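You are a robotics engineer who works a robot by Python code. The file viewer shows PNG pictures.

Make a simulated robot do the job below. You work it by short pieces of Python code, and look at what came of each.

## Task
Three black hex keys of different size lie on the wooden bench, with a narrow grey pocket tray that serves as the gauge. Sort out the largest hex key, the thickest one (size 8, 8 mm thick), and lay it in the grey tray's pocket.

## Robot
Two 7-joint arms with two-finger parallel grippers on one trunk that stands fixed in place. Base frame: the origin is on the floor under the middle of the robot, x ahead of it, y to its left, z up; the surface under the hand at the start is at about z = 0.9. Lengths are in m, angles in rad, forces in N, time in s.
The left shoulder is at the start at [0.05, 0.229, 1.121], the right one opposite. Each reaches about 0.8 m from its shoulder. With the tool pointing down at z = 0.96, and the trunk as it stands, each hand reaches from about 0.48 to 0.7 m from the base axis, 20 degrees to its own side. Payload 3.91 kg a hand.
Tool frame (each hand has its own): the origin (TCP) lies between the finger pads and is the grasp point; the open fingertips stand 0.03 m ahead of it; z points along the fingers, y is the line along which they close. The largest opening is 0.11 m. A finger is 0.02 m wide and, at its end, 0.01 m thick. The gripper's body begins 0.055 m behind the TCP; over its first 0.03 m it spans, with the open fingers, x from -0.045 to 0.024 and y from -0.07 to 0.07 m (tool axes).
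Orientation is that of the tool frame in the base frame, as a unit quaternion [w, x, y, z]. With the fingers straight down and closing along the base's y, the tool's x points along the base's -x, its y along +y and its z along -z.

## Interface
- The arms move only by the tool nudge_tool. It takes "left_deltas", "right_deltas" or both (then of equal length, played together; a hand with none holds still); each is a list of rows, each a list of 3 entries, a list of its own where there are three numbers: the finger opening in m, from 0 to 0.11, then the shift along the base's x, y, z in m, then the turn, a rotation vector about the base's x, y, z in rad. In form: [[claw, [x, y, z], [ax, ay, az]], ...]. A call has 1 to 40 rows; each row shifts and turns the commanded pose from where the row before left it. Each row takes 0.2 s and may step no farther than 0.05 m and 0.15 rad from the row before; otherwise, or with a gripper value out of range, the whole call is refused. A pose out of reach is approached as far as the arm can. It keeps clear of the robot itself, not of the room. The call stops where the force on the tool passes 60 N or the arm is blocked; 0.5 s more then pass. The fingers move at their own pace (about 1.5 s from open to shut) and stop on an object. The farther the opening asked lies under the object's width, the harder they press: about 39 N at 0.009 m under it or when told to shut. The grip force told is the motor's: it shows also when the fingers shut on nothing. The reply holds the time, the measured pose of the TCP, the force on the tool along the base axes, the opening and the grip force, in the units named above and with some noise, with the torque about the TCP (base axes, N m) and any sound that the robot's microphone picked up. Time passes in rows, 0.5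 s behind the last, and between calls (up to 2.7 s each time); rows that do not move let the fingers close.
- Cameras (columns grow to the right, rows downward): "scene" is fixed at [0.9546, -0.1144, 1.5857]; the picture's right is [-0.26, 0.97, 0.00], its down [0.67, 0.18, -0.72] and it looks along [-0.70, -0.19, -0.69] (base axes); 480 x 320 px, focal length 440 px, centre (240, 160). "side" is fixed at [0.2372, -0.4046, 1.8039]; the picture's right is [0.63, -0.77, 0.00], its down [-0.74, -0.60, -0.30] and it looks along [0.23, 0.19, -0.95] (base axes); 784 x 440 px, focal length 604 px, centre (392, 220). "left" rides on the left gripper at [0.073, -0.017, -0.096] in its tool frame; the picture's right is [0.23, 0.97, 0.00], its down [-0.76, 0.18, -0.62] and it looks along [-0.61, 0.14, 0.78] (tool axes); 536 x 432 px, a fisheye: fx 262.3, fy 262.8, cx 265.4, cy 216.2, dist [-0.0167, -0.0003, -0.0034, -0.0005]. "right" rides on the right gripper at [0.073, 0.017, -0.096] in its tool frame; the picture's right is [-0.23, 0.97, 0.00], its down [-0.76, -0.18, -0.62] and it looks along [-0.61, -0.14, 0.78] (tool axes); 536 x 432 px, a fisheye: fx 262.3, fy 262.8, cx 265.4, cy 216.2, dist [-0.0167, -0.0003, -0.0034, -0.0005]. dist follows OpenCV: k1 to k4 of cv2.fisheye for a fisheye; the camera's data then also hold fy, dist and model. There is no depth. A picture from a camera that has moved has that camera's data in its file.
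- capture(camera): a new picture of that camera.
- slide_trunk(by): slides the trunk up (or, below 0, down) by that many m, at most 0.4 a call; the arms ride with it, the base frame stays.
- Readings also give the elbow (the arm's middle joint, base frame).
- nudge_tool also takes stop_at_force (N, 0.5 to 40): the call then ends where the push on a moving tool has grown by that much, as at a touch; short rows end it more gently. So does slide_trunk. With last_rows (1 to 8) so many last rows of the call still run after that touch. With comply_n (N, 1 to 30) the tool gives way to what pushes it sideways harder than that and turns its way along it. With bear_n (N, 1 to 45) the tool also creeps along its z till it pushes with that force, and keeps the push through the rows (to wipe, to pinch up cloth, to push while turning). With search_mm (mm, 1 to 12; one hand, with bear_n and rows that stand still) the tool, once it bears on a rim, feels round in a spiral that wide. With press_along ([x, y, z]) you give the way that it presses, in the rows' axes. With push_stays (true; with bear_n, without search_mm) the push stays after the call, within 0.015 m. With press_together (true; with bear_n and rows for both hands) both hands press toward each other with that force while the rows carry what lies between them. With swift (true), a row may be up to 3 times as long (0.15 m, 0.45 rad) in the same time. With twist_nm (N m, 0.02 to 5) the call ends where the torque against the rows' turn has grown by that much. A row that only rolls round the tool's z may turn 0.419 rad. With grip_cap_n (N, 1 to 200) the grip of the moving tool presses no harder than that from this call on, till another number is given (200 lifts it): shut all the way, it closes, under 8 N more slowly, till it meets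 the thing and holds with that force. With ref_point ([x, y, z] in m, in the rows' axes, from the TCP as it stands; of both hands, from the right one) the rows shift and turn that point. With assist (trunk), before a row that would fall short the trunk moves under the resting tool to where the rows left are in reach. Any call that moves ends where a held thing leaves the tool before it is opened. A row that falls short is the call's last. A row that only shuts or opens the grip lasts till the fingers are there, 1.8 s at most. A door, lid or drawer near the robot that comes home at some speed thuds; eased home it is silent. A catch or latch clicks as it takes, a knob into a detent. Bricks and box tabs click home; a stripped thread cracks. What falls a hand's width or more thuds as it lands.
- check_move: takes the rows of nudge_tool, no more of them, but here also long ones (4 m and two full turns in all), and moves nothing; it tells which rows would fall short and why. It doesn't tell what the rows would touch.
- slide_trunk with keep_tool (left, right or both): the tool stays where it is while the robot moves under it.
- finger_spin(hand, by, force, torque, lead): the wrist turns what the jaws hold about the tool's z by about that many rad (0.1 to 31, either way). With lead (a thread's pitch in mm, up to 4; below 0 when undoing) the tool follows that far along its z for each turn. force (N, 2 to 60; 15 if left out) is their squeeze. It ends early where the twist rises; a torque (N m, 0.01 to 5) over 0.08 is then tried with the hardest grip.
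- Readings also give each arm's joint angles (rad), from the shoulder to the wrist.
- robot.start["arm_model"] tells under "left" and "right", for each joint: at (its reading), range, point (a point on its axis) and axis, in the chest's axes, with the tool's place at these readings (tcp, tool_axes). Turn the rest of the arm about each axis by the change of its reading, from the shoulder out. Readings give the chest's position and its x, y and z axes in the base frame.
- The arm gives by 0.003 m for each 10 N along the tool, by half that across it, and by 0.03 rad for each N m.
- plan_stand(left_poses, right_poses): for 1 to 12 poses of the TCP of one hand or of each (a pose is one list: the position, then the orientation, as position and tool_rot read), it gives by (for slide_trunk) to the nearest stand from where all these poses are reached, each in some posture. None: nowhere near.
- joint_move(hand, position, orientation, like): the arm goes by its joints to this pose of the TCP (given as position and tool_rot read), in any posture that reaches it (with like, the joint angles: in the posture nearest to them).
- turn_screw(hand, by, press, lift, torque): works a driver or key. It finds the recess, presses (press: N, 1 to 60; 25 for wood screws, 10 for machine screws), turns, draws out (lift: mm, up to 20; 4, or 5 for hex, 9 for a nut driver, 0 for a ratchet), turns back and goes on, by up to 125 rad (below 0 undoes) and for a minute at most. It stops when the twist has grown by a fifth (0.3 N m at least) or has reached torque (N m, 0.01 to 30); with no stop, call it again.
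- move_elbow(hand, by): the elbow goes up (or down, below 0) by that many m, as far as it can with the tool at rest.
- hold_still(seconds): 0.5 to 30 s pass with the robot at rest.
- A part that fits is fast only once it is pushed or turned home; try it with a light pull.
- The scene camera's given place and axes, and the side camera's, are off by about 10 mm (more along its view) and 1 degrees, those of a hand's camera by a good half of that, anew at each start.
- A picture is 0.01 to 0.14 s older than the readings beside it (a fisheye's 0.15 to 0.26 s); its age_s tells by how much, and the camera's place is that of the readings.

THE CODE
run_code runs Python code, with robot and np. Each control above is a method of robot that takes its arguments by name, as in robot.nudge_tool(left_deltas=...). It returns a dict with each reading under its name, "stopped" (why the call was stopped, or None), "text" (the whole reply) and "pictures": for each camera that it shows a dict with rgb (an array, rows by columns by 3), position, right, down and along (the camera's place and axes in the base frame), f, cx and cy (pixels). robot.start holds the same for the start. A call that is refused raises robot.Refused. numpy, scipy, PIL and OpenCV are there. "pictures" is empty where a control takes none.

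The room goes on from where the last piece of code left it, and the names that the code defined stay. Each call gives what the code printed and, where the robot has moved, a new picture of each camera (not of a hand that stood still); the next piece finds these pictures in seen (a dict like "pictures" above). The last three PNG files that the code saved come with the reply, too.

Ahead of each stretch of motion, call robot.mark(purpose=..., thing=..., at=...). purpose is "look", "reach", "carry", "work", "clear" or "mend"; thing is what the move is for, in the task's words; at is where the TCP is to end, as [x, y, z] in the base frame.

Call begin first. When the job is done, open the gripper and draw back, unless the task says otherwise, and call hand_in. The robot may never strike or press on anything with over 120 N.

Request:
begin()

```text
The code runs in /workdir/runs/start0.
t: 0.0
left_position: [0.4118, -0.0638, 1.1933]
left_tool_rot: [0.0, 0.0, 1.0, 0.0]
left_contact_force: [0.1, 0.0, -0.4]
left_moment: [0.01, 0.01, 0.0]
left_grip_width: 0.1102
left_finger_force: 0.0
left_joint angles: [2.051, -0.035, -1.337, 1.145, -1.194, 1.943, -1.833]
left_elbow: [0.3226, 0.1991, 1.2679]
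right_position: [0.2974, -0.4576, 1.1096]
right_tool_rot: [0.0, 0.0, 1.0, 0.0]
right_contact_force: [0.2, -0.6, -0.1]
right_moment: [-0.01, 0.01, -0.01]
right_grip_width: 0.1099
right_finger_force: 0.0
right_joint angles: [0.368, 2.267, -0.29, 1.92, 2.231, -1.497, 0.091]
right_elbow: [-0.0022, -0.4736, 1.3087]
trunk travel left (down, up): [-0.341, 0.162]
chest position: [-0.0007, 0.0001, 1.1212]
chest axes: [[1.0, -0.0002, 0.0], [0.0002, 1.0, 0.0], [0.0, 0.0, 1.0]]
at 0 s; pictures: scene, right, left, side
```

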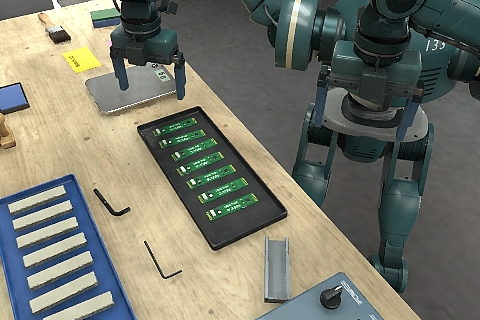

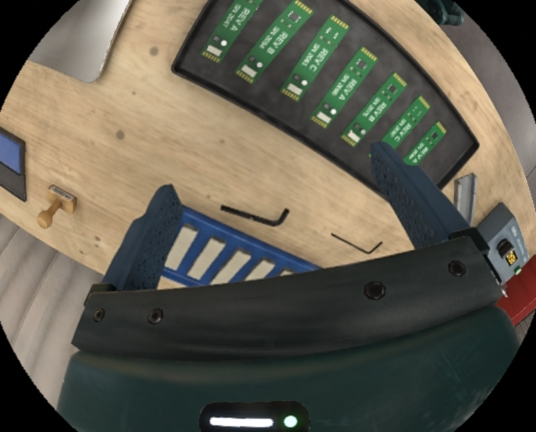

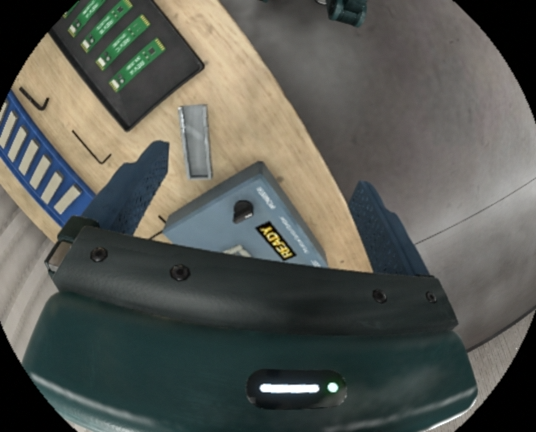

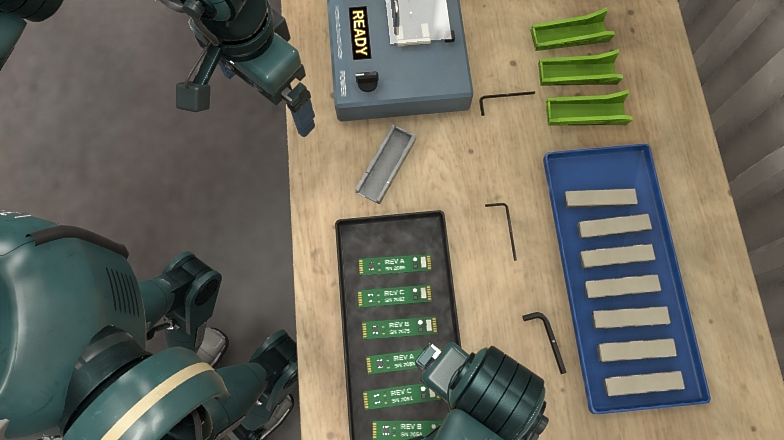

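```python
from PIL import Image
import cv2
S=robot.start
print(S.keys())
P=S['pictures']
for k,v in P.items():
    print(k,{a:(b if a!='rgb' else b.shape) for a,b in v.items()})
def crop(p,x0,y0,x1,y1,s,name):
    im=Image.fromarray(p['rgb'][y0:y1,x0:x1]).resize(((x1-x0)*s,(y1-y0)*s),Image.BICUBIC); im.save(name)
crop(P['side'],330,70,600,400,4,'a.png')
crop(P['scene'],70,170,320,320,5,'b.png')
print(S['arm_model'])
```

```text
dict_keys(['stopped', 'text', 't', 'left_position', 'left_tool_rot', 'left_contact_force', 'left_moment', 'left_grip_width', 'left_finger_force', 'left_joint angles', 'left_elbow', 'right_position', 'right_tool_rot', 'right_contact_force', 'right_moment', 'right_grip_width', 'right_finger_force', 'right_joint angles', 'right_elbow', 'trunk travel left (down, up)', 'chest position', 'chest axes', 'pictures', 'arm_model'])
scene {'position': array([ 0.9546, -0.1144,  1.5857]), 'right': array([-0.2606,  0.9655,  0.    ]), 'down': array([ 0.6675,  0.1801, -0.7225]), 'along': array([-0.6976, -0.1883, -0.6914]), 'f': 439.6, 'cx': 240.0, 'cy': 160.0, 'age_s': 0.125, 'rgb': (320, 480, 3)}
right {'position': array([ 0.2259, -0.4414,  1.2064]), 'right': array([ 0.2274,  0.9738, -0.    ]), 'down': array([ 0.763 , -0.1781,  0.6214]), 'along': array([ 0.6051, -0.1414, -0.7835]), 'f': 262.3, 'cx': 265.4, 'cy': 216.2, 'fy': 262.8, 'dist': array([-0.0167, -0.0003, -0.0034, -0.0005]), 'model': 'fisheye', 'age_s': 0.187, 'rgb': (432, 536, 3)}
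left {'position': array([ 0.3384, -0.0805,  1.2897]), 'right': array([-2.270e-01,  9.739e-01,  1.000e-04]), 'down': array([0.7612, 0.1774, 0.6237]), 'along': array([ 0.6075,  0.1417, -0.7816]), 'f': 262.3, 'cx': 265.4, 'cy': 216.2, 'fy': 262.8, 'dist': array([-0.0167, -0.0003, -0.0034, -0.0005]), 'model': 'fisheye', 'age_s': 0.203, 'rgb': (432, 536, 3)}
side {'position': array([ 0.2372, -0.4046,  1.8039]), 'right': array([ 0.6328, -0.7743,  0.    ]), 'down': array([-0.7379, -0.6031, -0.3031]), 'along': array([ 0.2347,  0.1918, -0.953 ]), 'f': 604.4, 'cx': 392.0, 'cy': 220.0, 'age_s': 0.118, 'rgb': (440, 784, 3)}
{'left': {'at': [2.05163, -0.0356, -1.33745, 1.14441, -1.19415, 1.94238, -1.83277], 'range': [[-1.15192, 2.96706], [-0.40143, 2.56563], [-2.56563, 2.56563], [0.03491, 2.51327], [-2.86234, 2.86234], [-2.00713, 2.00713], [-3.00197, 3.00197]], 'point': [[0.05, 0.1646, 0.0], [0.05, 0.229, 0.0], [0.1324, 0.2257, 0.043], [0.3219, 0.1985, 0.1471], [0.3623, 0.1195, 0.1888], [0.4115, -0.0641, 0.2629], [0.4115, -0.0641, 0.2079]], 'axis': [[0.0, -1.0, 0.0], [-0.4625, 0.0, 0.8866], [-0.8861, 0.0356, -0.4622], [0.4427, -0.231, -0.8664], [-0.2411, 0.9, -0.3632], [0.9659, 0.2588, 0.0], [0.0, 0.0, 1.0]], 'slides': [False, False, False, False, False, False, False], 'tcp': [0.4115, -0.0641, 0.0729], 'tool_axes': [[-1.0, 0.0002, 0.0], [0.0002, 1.0, 0.0], [0.0, 0.0, -1.0]]}, 'right': {'at': [0.36914, 2.26771, -0.2899, 1.92073, 2.22983, -1.49802, 0.09058], 'range': [[-1.15192, 2.96706], [-0.40143, 2.56563], [-2.56563, 2.56563], [0.03491, 2.51327], [-2.86234, 2.86234], [-2.00713, 2.00713], [-3.00197, 3.00197]], 'point': [[0.05, -0.1646, 0.0], [0.05, -0.229, 0.0], [0.0285, -0.3003, 0.0557], [-0.0023, -0.4704, 0.1884], [0.0954, -0.4774, 0.1937], [0.298, -0.4589, 0.1789], [0.298, -0.4589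, 0.1239]], 'axis': [[0.0, -1.0, 0.0], [-0.9327, 0.0, -0.3607], [-0.2315, -0.7668, 0.5986], [0.0016, 0.6151, 0.7885], [0.9933, 0.0905, -0.0725], [0.0907, -0.9959, 0.0], [0.0002, 0.0, -1.0]], 'slides': [False, False, False, False, False, False, False], 'tcp': [0.298, -0.4589, -0.0111], 'tool_axes': [[-1.0, -0.0002, -0.0002], [-0.0002, 1.0, 0.0], [0.0002, 0.0, -1.0]]}}
at 0 s; pictures: a.png, b.png
```

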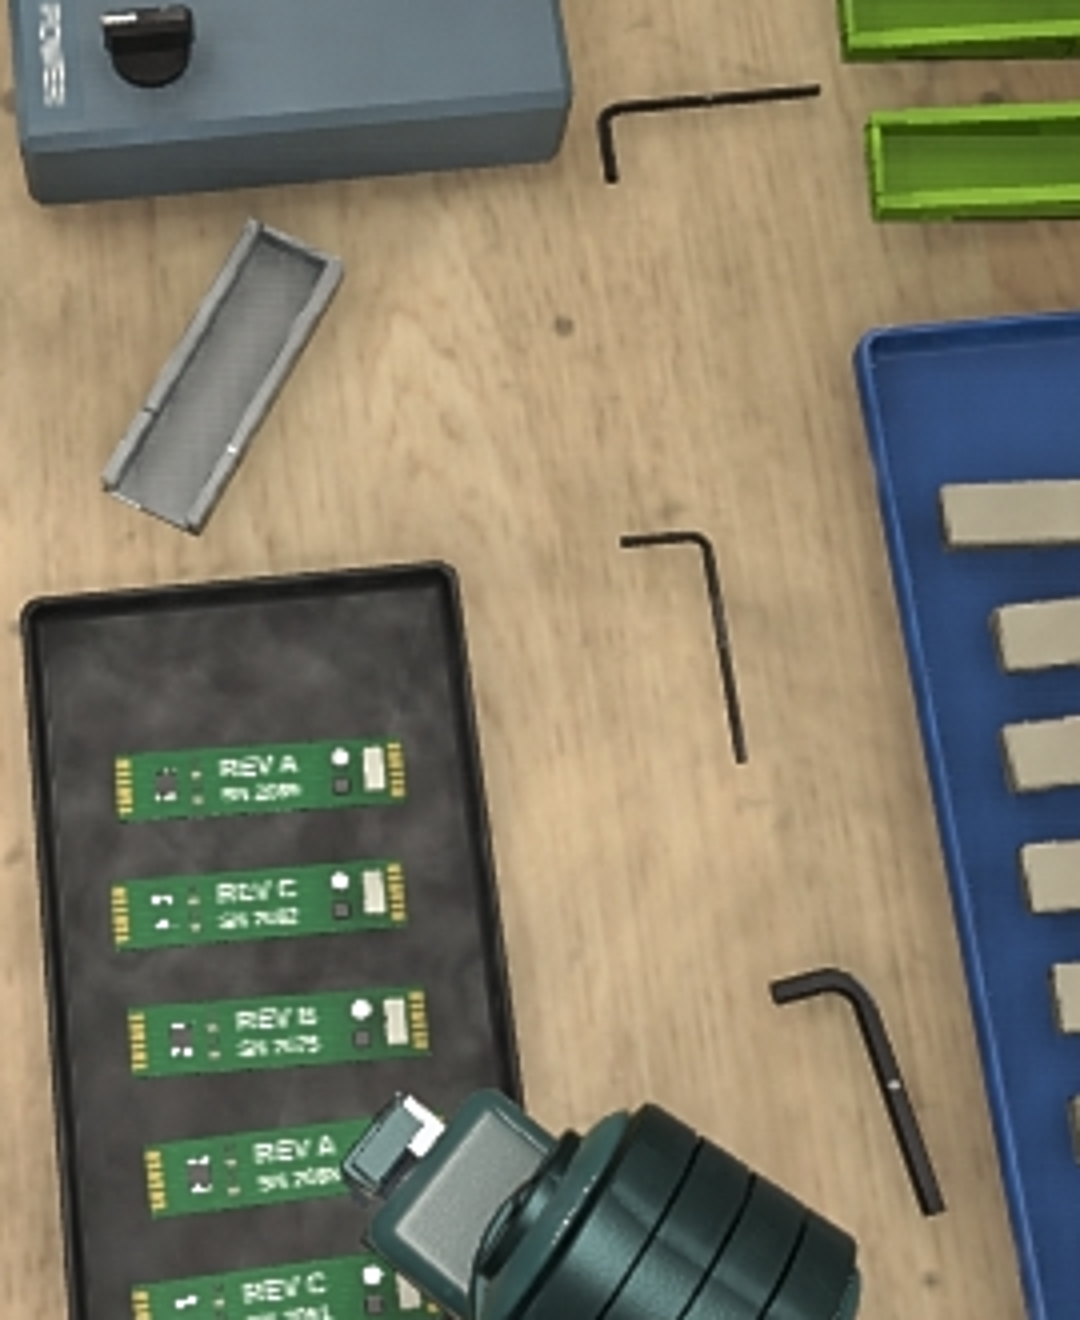

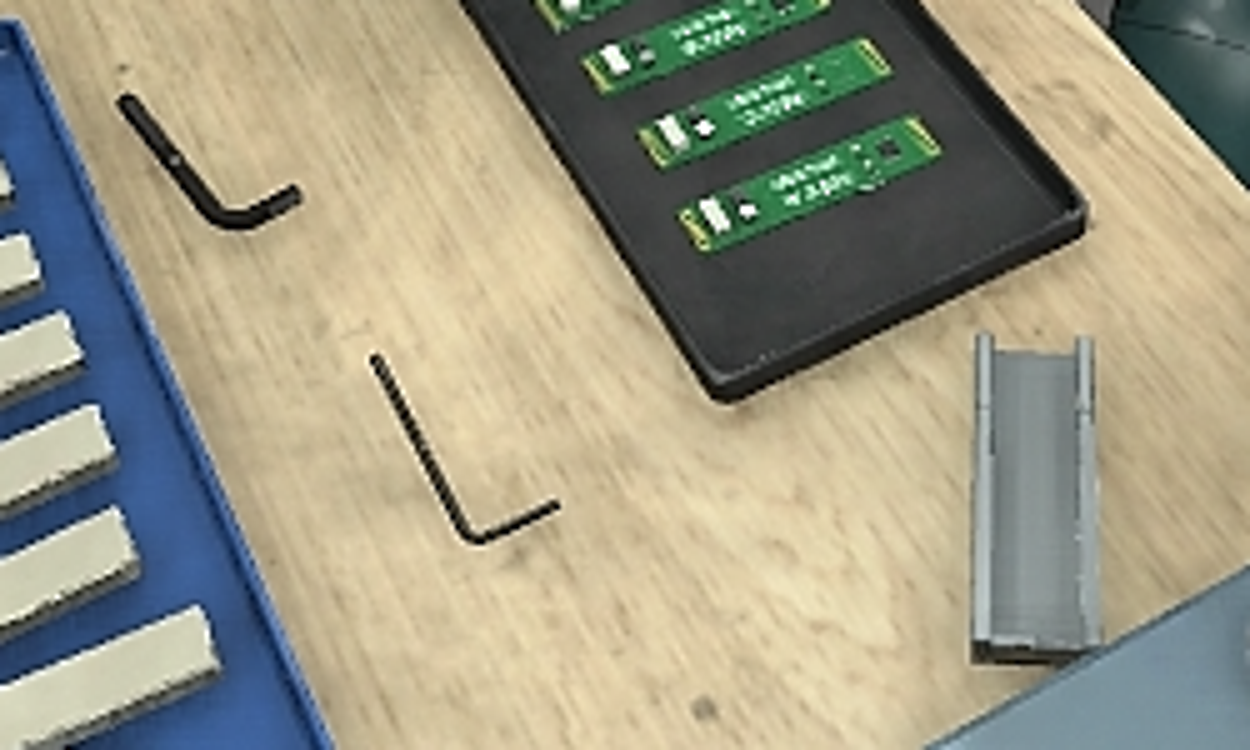

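```python
def cap(cam,n=6):
    ps=[robot.capture(camera=cam)['pictures'][cam] for i in range(n)]
    p=dict(ps[-1]); p['rgb']=np.mean([q['rgb'].astype(float) for q in ps],0).round().astype(np.uint8)
    for k in ['position','right','down','along']:
        p[k]=np.mean([q[k] for q in ps],0)
    return p
P0={c:cap(c) for c in ['scene','side','left','right']}
def cropim(p,x0,y0,x1,y1,s):
    return Image.fromarray(p['rgb'][y0:y1,x0:x1]).resize(((x1-x0)*s,(y1-y0)*s),Image.LANCZOS)
def row(ims,name):
    W=sum(i.width for i in ims);H=max(i.height for i in ims)
    o=Image.new('RGB',(W,H));x=0
    for i in ims:o.paste(i,(x,0));x+=i.width
    o.save(name)
cropim(P0['side'],345,115,425,215,10).save('a.png')
cropim(P0['scene'],250,225,310,315,10).save('b.png')
cropim(P0['left'],165,95,230,190,10).save('c.png')
```

```text
at 0 s; pictures: a.png, b.png, c.png
```

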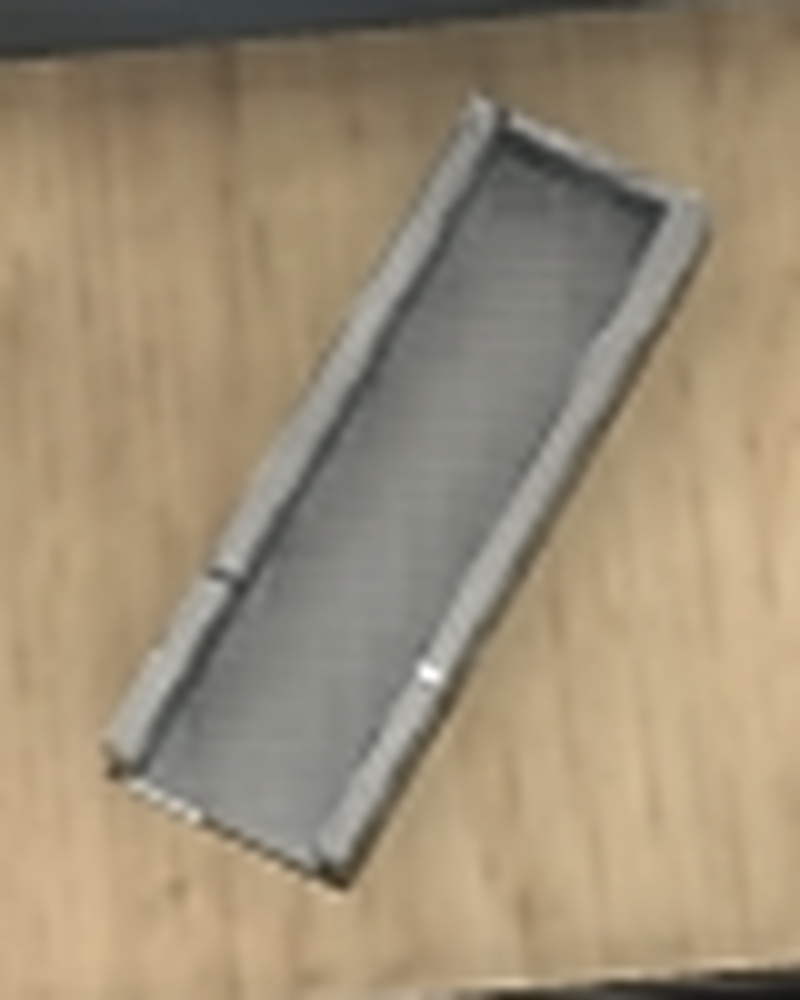

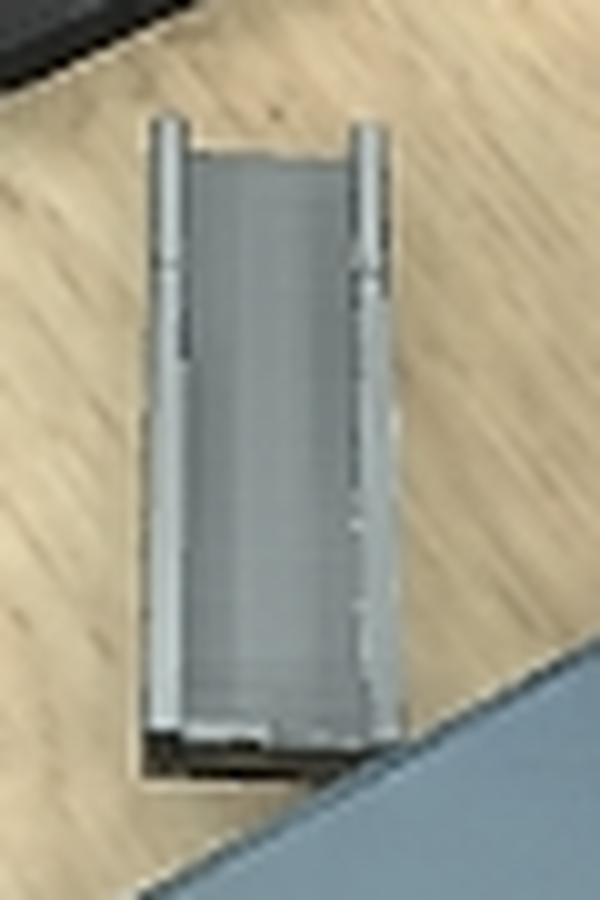

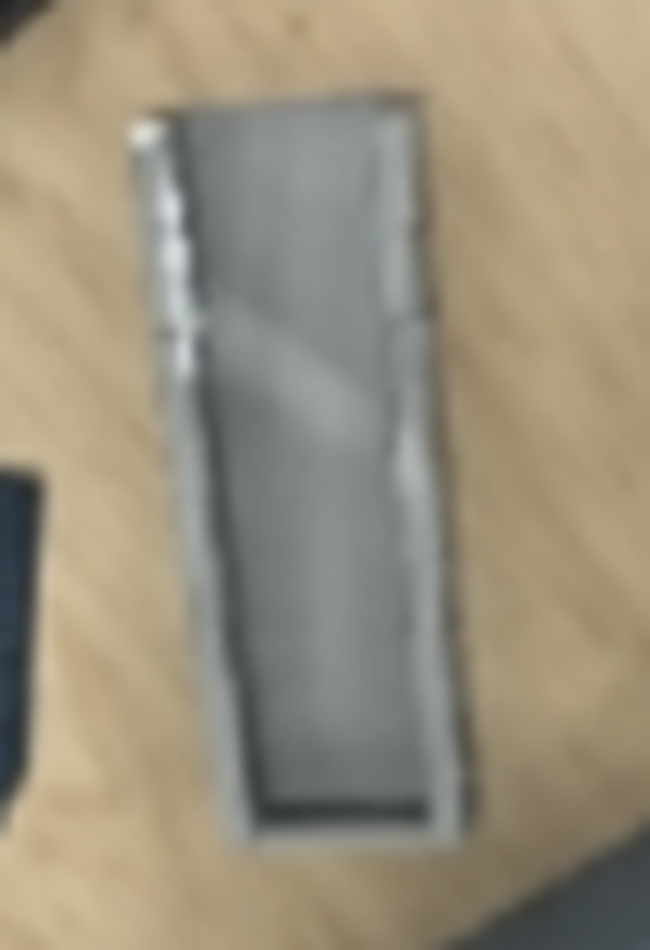

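```python
row([cropim(P0['side'],515,300,580,385,10),cropim(P0['scene'],85,180,140,225,10)],'a.png')
row([cropim(P0['right'],212,195,298,235,10),cropim(P0['left'],12,78,58,118,10)],'b.png')
Image.fromarray(P0['right']['rgb']).resize((1608,1296),Image.LANCZOS).save('c.png')
```

```text
at 0 s; pictures: a.png, b.png, c.png
```

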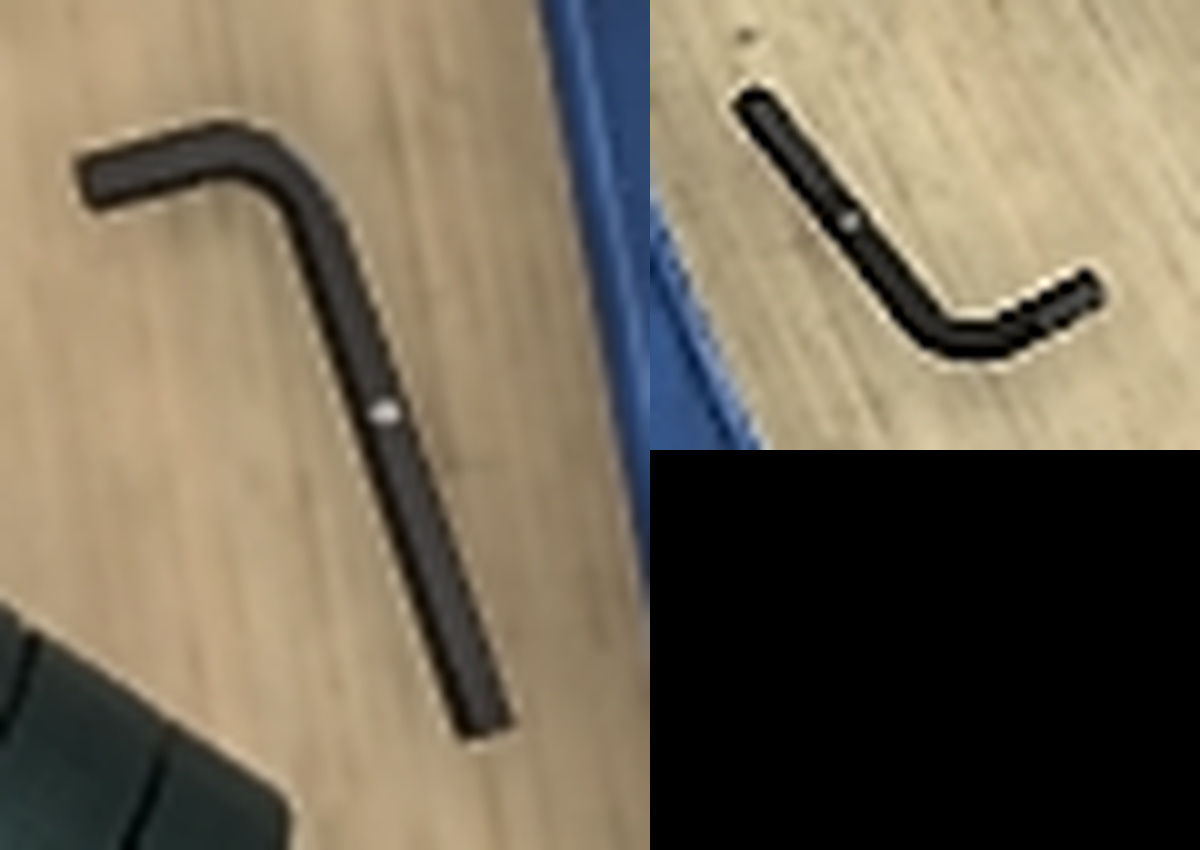

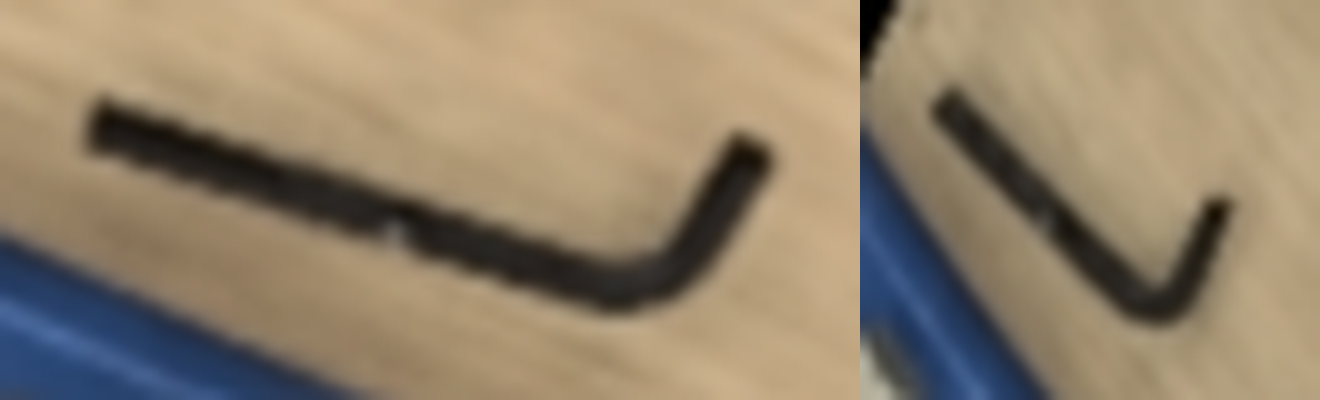

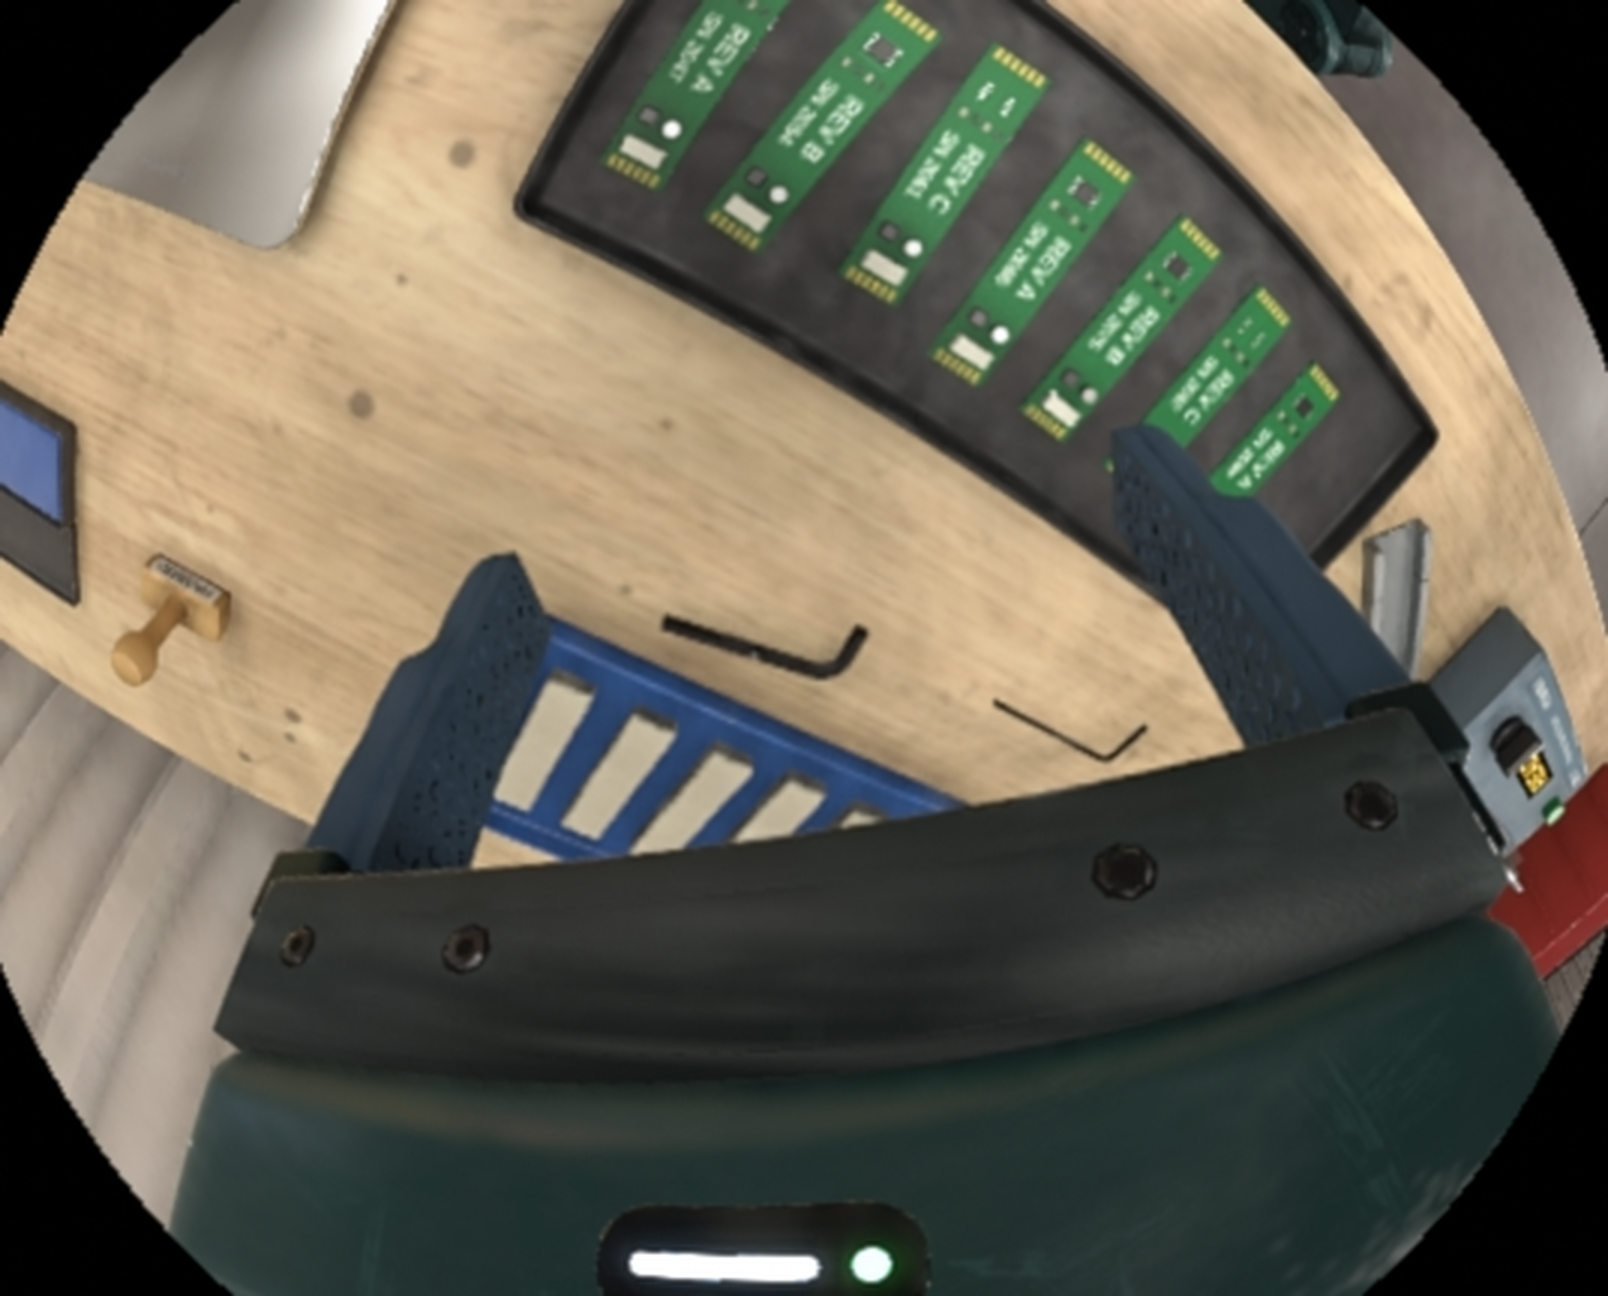

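```python
from scipy.spatial.transform import Rotation as Rot
from scipy.optimize import least_squares
def Rm(p):
    M=np.array([p['right'],p['down'],p['along']]).T
    u,_,vt=np.linalg.svd(M); return u@vt
def proj(p,X):
    X=np.atleast_2d(X); c=(X-p['position'])@Rm(p)
    if p.get('model')=='fisheye':
        r=np.hypot(c[:,0],c[:,1]); th=np.arctan2(r,c[:,2]); k=p['dist']
        td=th*(1+k[0]*th**2+k[1]*th**4+k[2]*th**6+k[3]*th**8)
        return np.c_[p['cx']+p['f']*td*c[:,0]/r,p['cy']+p['fy']*td*c[:,1]/r]
    return np.c_[p['cx']+p['f']*c[:,0]/c[:,2],p['cy']+p['f']*c[:,1]/c[:,2]]
def ray(p,uv):
    u,v=uv
    if p.get('model')=='fisheye':
        x=(u-p['cx'])/p['f'];y=(v-p['cy'])/p['fy'];td=np.hypot(x,y);th=td;k=p['dist']
        for i in range(30): th=td/(1+k[0]*th**2+k[1]*th**4+k[2]*th**6+k[3]*th**8)
        d=np.array([np.sin(th)*x/td,np.sin(th)*y/td,np.cos(th)])
    else:
        d=np.array([(u-p['cx'])/p['f'],(v-p['cy'])/p['f'],1]);d/=np.linalg.norm(d)
    return Rm(p)@d
def onz(p,uv,z):
    d=ray(p,uv);return p['position']+d*(z-p['position'][2])/d[2]
def tri(obs,PP):
    A=np.zeros((3,3));b=np.zeros(3)
    for c,uv in obs.items():
        d=ray(PP[c],uv);M=np.eye(3)-np.outer(d,d);A+=M;b+=M@PP[c]['position']
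    return np.linalg.solve(A,b)
np.set_printoptions(precision=4,suppress=True,linewidth=150)
obs={
'klong':{'side':(563.6,373.2),'scene':(95.0,189.8),'right':(221.2,207.5),'left':(20.3,88.0)},
'kshort':{'side':(523.2,318.4),'scene':(129.5,208.3),'right':(287.5,209.5),'left':(48.0,98.2)},
'kdot':{'side':(553.4,341.1),'scene':(105.0,202.0),'right':(251.5,218.2),'left':(30.5,100.0)},
't_openR':{'side':(378.5,200.0),'scene':(266.8,236.5),'left':(179.8,107.0)},
't_openL':{'side':(357.3,189.8),'scene':(287.0,237.0),'left':(204.5,106.0)},
't_notchR':{'side':(388.0,182.2),'scene':(266.8,251.3),'left':(183.3,128.0)},
't_notchL':{'side':(367.6,172.6),'scene':(287.2,252.0),'left':(205.5,127.0)},
't_endR':{'side':(414.5,135.0),'scene':(266.5,298.0),'left':(188.8,178.8)},
't_endL':{'side':(393.5,125.0),'scene':(288.5,299.0),'left':(209.8,178.5)},
}
for k,o in obs.items():
    X=tri(o,P0);print(k,X,{c:(proj(P0[c],X)[0]-uv).round(1).tolist() for c,uv in o.items()})
    print('    ',[onz(P0[c],uv,0.9)[:2] for c,uv in o.items()])
```

```text
klong [ 0.4342 -0.5624  0.9019] {'side': [-1.2, 0.9], 'scene': [3.1, 1.7], 'right': [-3.7, 2.7], 'left': [-0.6, 0.6]}
     [array([ 0.4367, -0.5634]), array([ 0.43  , -0.5724]), array([ 0.4319, -0.5561]), array([ 0.4334, -0.5624])]
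kshort [ 0.4605 -0.47    0.9022] {'side': [-2.2, 1.0], 'scene': [3.8, 1.4], 'right': [-4.7, 3.3], 'left': [-0.9, 1.0]}
     [array([ 0.4644, -0.4718]), array([ 0.4575, -0.4802]), array([ 0.4577, -0.4623]), array([ 0.4593, -0.4693])]
kdot [ 0.4614 -0.5239  0.9053] {'side': [-1.6, 0.9], 'scene': [3.4, 1.7], 'right': [-4.0, 2.9], 'left': [-0.7, 0.8]}
     [array([ 0.4653, -0.5257]), array([ 0.4552, -0.536 ]), array([ 0.4615, -0.5179]), array([ 0.4615, -0.5271])]
t_openR [ 0.4634 -0.1895  0.9118] {'side': [-1.5, 3.2], 'scene': [2.9, 1.2], 'left': [-3.6, 2.9]}
     [array([ 0.472, -0.185]), array([ 0.4534, -0.1967]), array([ 0.4616, -0.1874])]
t_openL [ 0.4554 -0.1522  0.9128] {'side': [-1.8, 2.7], 'scene': [3.1, 1.3], 'left': [-4.4, 2.5]}
     [array([ 0.4639, -0.1479]), array([ 0.4445, -0.1593]), array([ 0.4543, -0.1483])]
t_notchR [ 0.4962 -0.1815  0.9119] {'side': [-1.6, 2.8], 'scene': [3.3, 1.7], 'left': [-4.2, 2.3]}
     [array([ 0.5049, -0.1775]), array([ 0.4862, -0.1894]), array([ 0.4962, -0.178 ])]
t_notchL [ 0.4883 -0.146   0.9128] {'side': [-1.7, 2.5], 'scene': [3.1, 1.4], 'left': [-4.2, 2.1]}
     [array([ 0.4969, -0.1416]), array([ 0.4778, -0.1526]), array([ 0.4885, -0.142 ])]
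t_endR [ 0.5868 -0.1632  0.9123] {'side': [-1.3, 2.6], 'scene': [2.8, 1.6], 'left': [-2.9, 1.9]}
     [array([ 0.5967, -0.1586]), array([ 0.5784, -0.1693]), array([ 0.5898, -0.1608])]
t_endL [ 0.5788 -0.1266  0.9129] {'side': [-1.0, 3.0], 'scene': [3.4, 1.4], 'left': [-3.1, 2.1]}
     [array([ 0.5889, -0.1204]), array([ 0.5705, -0.1329]), array([ 0.5816, -0.1232])]
at 0 s; pictures: none, as the robot has not moved
```

```python
from scipy.ndimage import map_coordinates
def ortho(p,o,ang,z,ur,vr,res=0.0002,order=3):
    u=np.array([np.cos(ang),np.sin(ang),0]);v=np.array([-np.sin(ang),np.cos(ang),0])
    us=np.arange(ur[0],ur[1],res);vs=np.arange(vr[1],vr[0],-res)
    U,V=np.meshgrid(us,vs)
    X=np.array([o[0],o[1],z])+U[...,None]*u+V[...,None]*v
    uv=proj(p,X.reshape(-1,3))-0.5
    im=np.stack([map_coordinates(p['rgb'][...,c].astype(float),[uv[:,1],uv[:,0]],order=order,mode='nearest') for c in range(3)],-1)
    return im.reshape(U.shape+(3,)).clip(0,255),us,vs
import matplotlib
```

```text
Traceback (most recent call last):
  File "code5", line 11, in <module>
    import matplotlib
ModuleNotFoundError: No module named 'matplotlib'
at 0 s; pictures: none, as the robot has not moved
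```

```python
from PIL import ImageDraw
def col(ims,name):
    W=max(i.width for i in ims);H=sum(i.height for i in ims)
    o=Image.new('RGB',(W,H));y=0
    for i in ims:o.paste(i,(0,y));y+=i.height
    o.save(name)
def grid(im,us,vs,step=0.01):
    I=Image.fromarray(im.astype(np.uint8));d=ImageDraw.Draw(I);res=us[1]-us[0]
    for u in np.arange(np.ceil(us[0]/step)*step,us[-1],step):
        for v in np.arange(np.ceil(vs[-1]/step)*step,vs[0],step):
            x=(u-us[0])/res;y=(vs[0]-v)/res
            d.ellipse([x-1,y-1,x+1,y+1],fill=(255,0,0) if abs(u)>1e-6 or abs(v)>1e-6 else (0,255,0))
        d.text(((u-us[0])/res,0),'%d'%round(u*1000),fill=(255,255,0))
    for v in np.arange(np.ceil(vs[-1]/step)*step,vs[0],step):
        d.text((0,(vs[0]-v)/res),'%d'%round(v*1000),fill=(255,255,0))
    return I
ims=[]
for c in ['side','scene','left']:
    z=0.912
    e=(onz(P0[c],obs['t_endR'][c],z)+onz(P0[c],obs['t_endL'][c],z))/2
    o=(onz(P0[c],obs['t_openR'][c],z)+onz(P0[c],obs['t_openL'][c],z))/2
    ang=np.arctan2(*(e-o)[[1,0]]);print(c,o,e,np.degrees(ang),np.linalg.norm(e-o))
    im,us,vs=ortho(P0[c],o,ang,z,(-0.015,0.145),(-0.03,0.03),0.000125)
    ims.append(grid(im,us,vs))
col(ims,'a.png')
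ims=[]
for c in ['side','scene','right']:
    z=0.904
    e=onz(P0[c],obs['kdot'][c],z+0.004)
    o=onz(P0[c],obs['klong'][c],z)
    ang=np.arctan2(*(e-o)[[1,0]]);print(c,o,e,np.degrees(ang),np.linalg.norm(e-o))
    im,us,vs=ortho(P0[c],o,ang,z,(-0.015,0.145),(-0.015,0.045),0.000125)
    ims.append(grid(im,us,vs))
col(ims,'b.png')
```

```text
side [ 0.4649 -0.1696  0.912 ] [ 0.588 -0.143  0.912] 12.19292741924385 0.1259824534793636
scene [ 0.4578 -0.1769  0.912 ] [ 0.5811 -0.1505  0.912 ] 12.08375383222554 0.12613709540203838
left [ 0.4543 -0.1652  0.912 ] [ 0.5781 -0.1401  0.912 ] 11.456947023140897 0.1263322242896534
side [ 0.4359 -0.5627  0.904 ] [ 0.4633 -0.5246  0.908 ] 54.19518926145591 0.047098219824801724
scene [ 0.4331 -0.5698  0.904 ] [ 0.4611 -0.5311  0.908 ] 54.11086587631313 0.04786099089740789
right [ 0.4293 -0.5546  0.904 ] [ 0.4554 -0.5159  0.908 ] 56.04923684042455 0.04691421962904834
at 0 s; pictures: a.png, b.png
```

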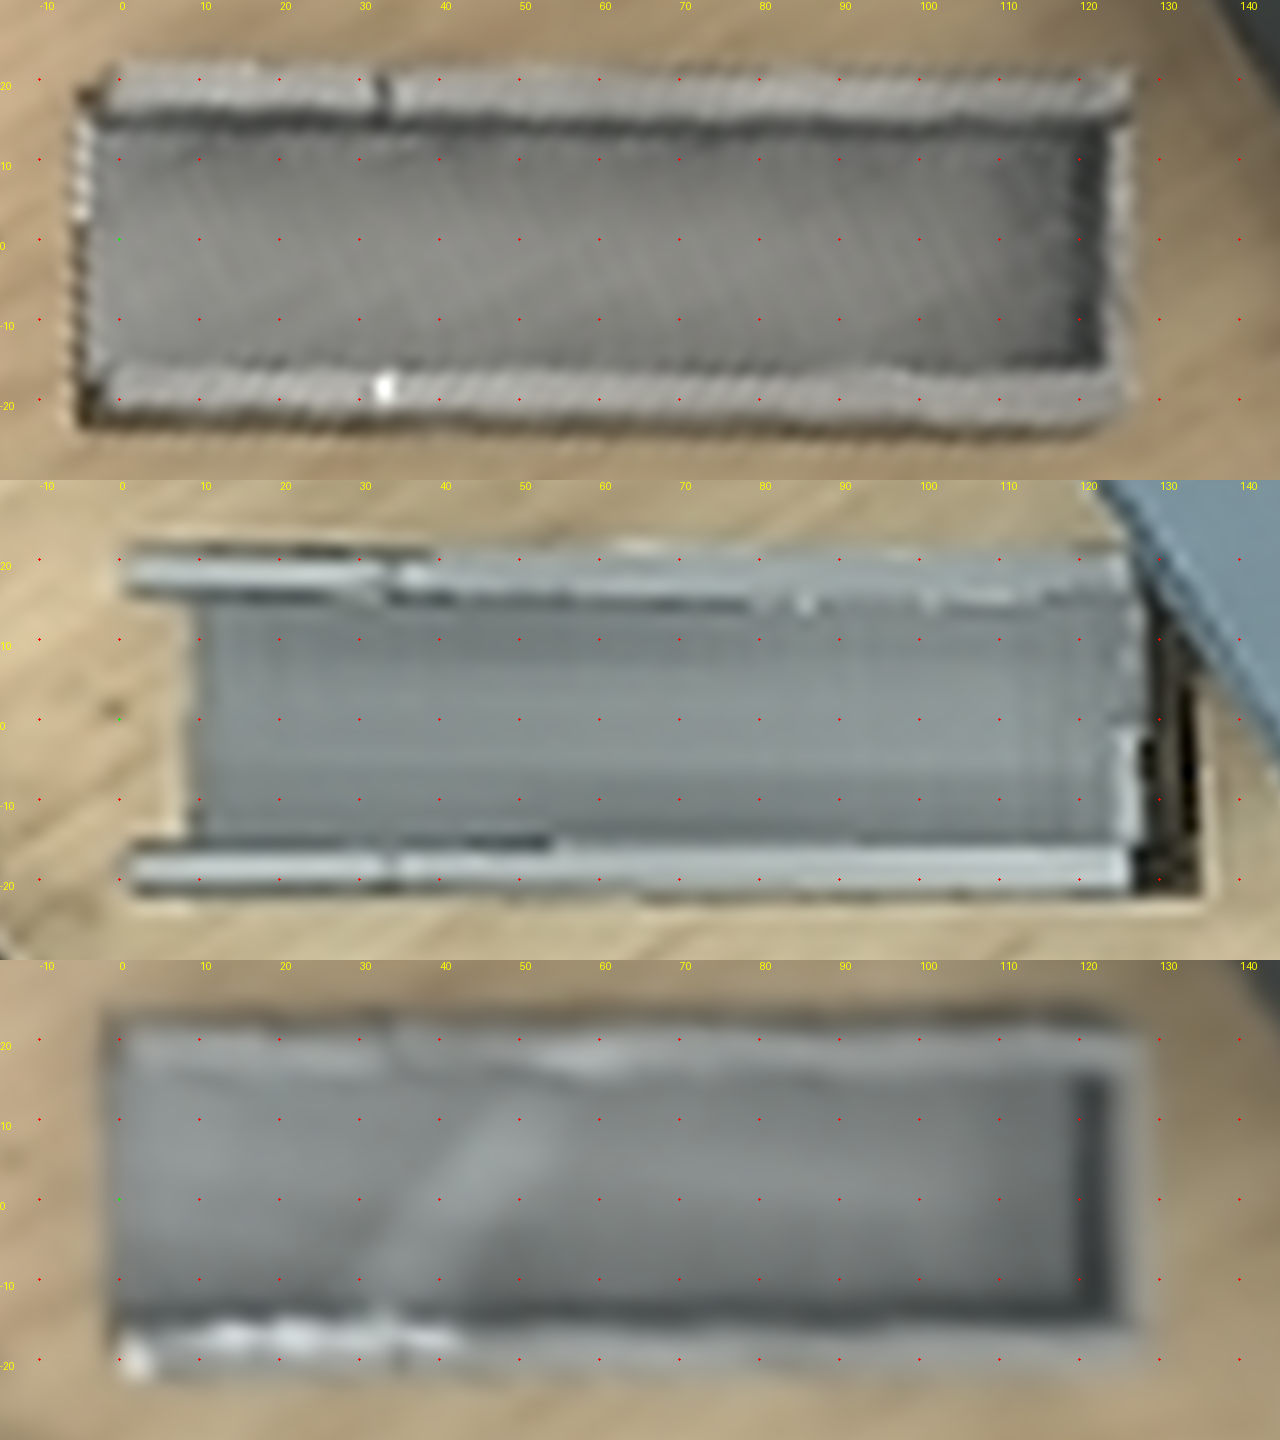

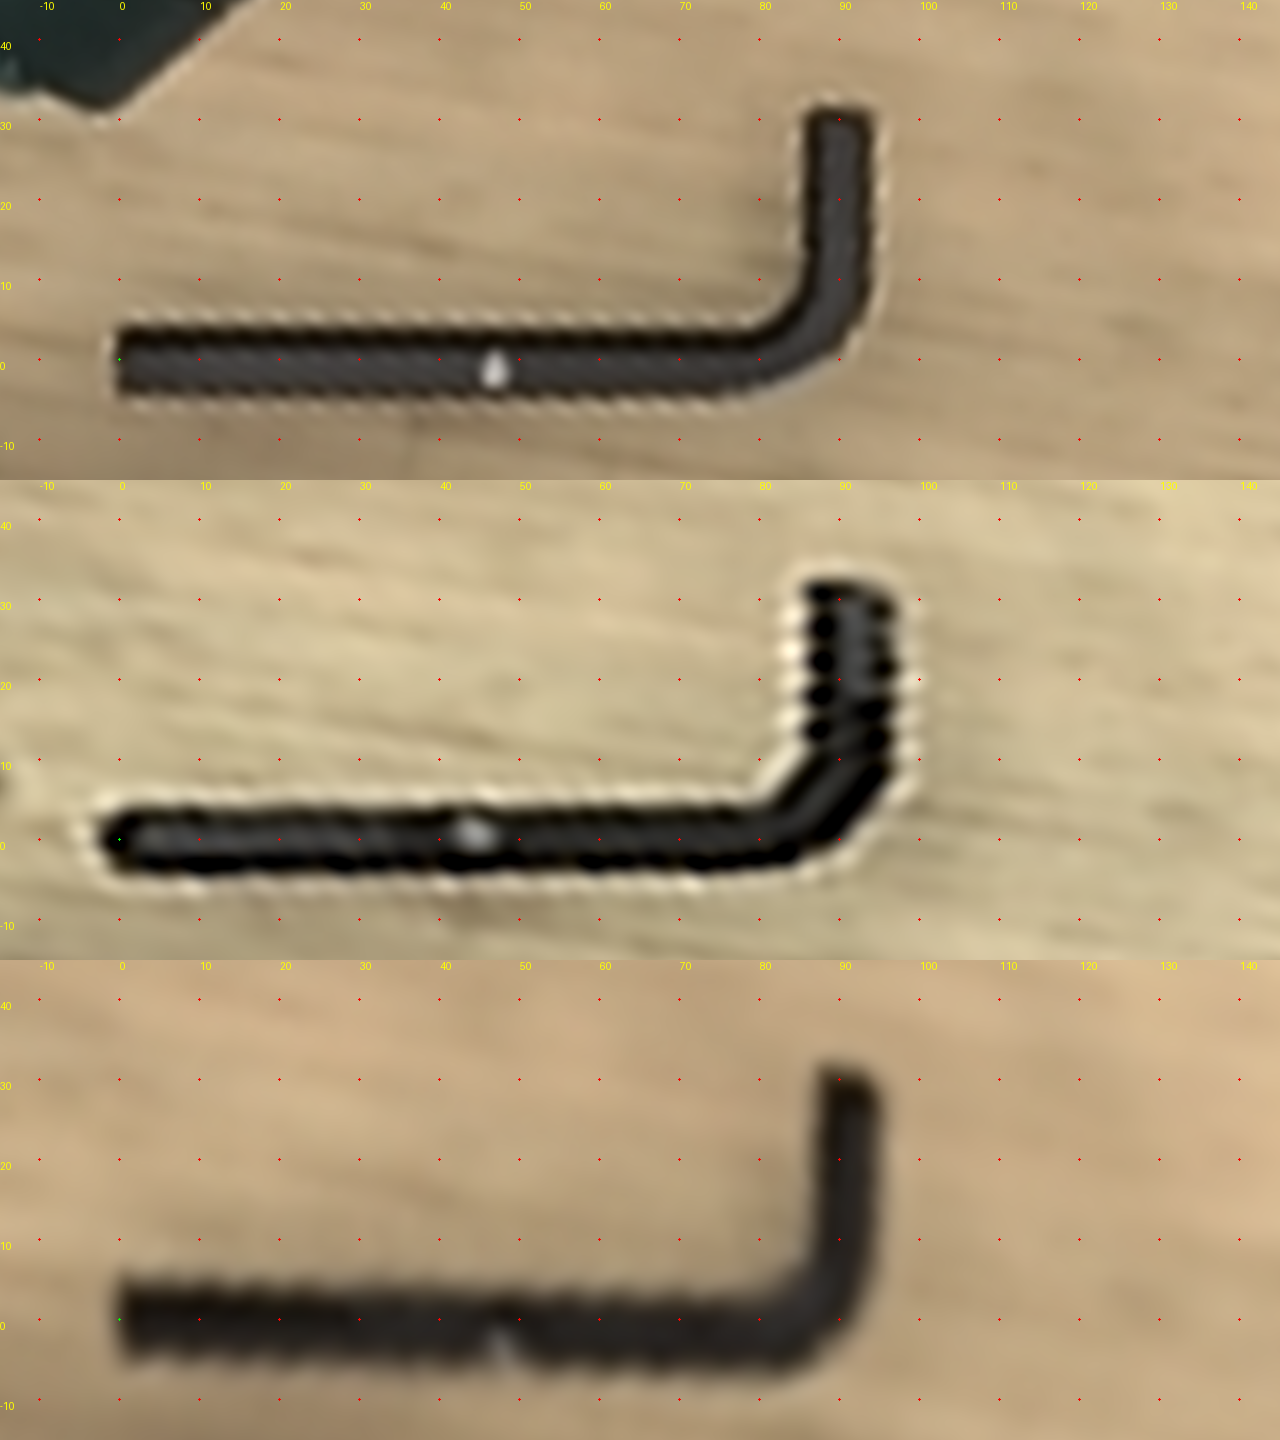

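```python
# thickness of all three keys in the side camera
for nm,a,b in [('big',(563.6,373.2),(546.5,322)),('mid',(535,92.5),(486,96.7)),('small',(515.2,260),(507.3,210))]:
    A=onz(P0['side'],a,0.903);B=onz(P0['side'],b,0.903);ang=np.arctan2(*(B-A)[[1,0]])
    im,us,vs=ortho(P0['side'],A,ang,0.903,(0.008,0.038),(-0.012,0.012),0.0001)
    g=im.mean((1,2));bg=(g[:20].mean()+g[-20:].mean())/2
    print(nm,A,np.degrees(ang),'width mm',(g<(bg+55)/2).sum()*0.1)
def q2R(q): return Rot.from_quat([q[1],q[2],q[3],q[0]])
def R2q(R): q=R.as_quat(); return [q[3],q[0],q[1],q[2]]
DOWN=q2R([0,0,1,0])
def yawR(deg): return Rot.from_euler('z',deg,degrees=True)*DOWN
cmd={'p':np.array(S['right_position']),'R':q2R(S['right_tool_rot']),'g':0.11}
def rows_from(poses):
    out=[];p,R=cmd['p'],cmd['R']
    for (p2,R2,g) in poses:
        out.append([float(g),(p2-p).tolist(),(R2*R.inv()).as_rotvec().tolist()]);p,R=p2,R2
    return out
def line(p,R,g,n,start=None,smooth=True):
    s0=start or cmd;p=np.array(p,float);rv=(R*s0['R'].inv()).as_rotvec();o=[]
    for i in range(1,n+1):
        t=i/n;s=(1-np.cos(np.pi*t))/2 if smooth else t
        o.append((s0['p']+(p-s0['p'])*s,Rot.from_rotvec(rv*s)*s0['R'],s0['g']+(g-s0['g'])*s))
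    return o
ka=np.radians(54.5);ku=np.array([np.cos(ka),np.sin(ka),0])
G=np.array([0.4335,-0.561,0])+0.04*ku
pre=line([G[0],G[1],0.975],yawR(54.5),0.032,10)
st={'p':pre[-1][0],'R':pre[-1][1],'g':0.032}
path=pre+[(np.array([G[0],G[1],0.931]),yawR(54.5),0.032),(np.array([G[0],G[1],0.99]),yawR(54.5),0.0),(np.array([0.52,-0.158,0.99]),yawR(-5),0.0),(np.array([0.52,-0.158,0.94]),yawR(-5),0.0),(np.array([0.52,-0.168,0.94]),Rot.from_euler('x',22,degrees=True)*yawR(-5),0.0)]
print(G);print(robot.check_move(right_deltas=rows_from(path))['text'])
```

```text
big [ 0.4361 -0.5629  0.903 ] 53.71897448789708 width mm 9.4
mid [ 0.7845 -0.267   0.903 ] 134.72829023915838 width mm 5.6000000000000005
small [ 0.5287 -0.4101  0.903 ] 44.51245614902972 width mm 4.2
[ 0.4567 -0.5284  0.    ]
right hand would fall short: row 13, 14, 15 (row 13: joint 1, 2 at its end (1 is at the shoulder); short by 0.021 m and 0.052 rad; another posture of the arm reaches the last pose; with assist the robot looks for a place from which the rows are in reach)
at 0 s; pictures: scene, side
```

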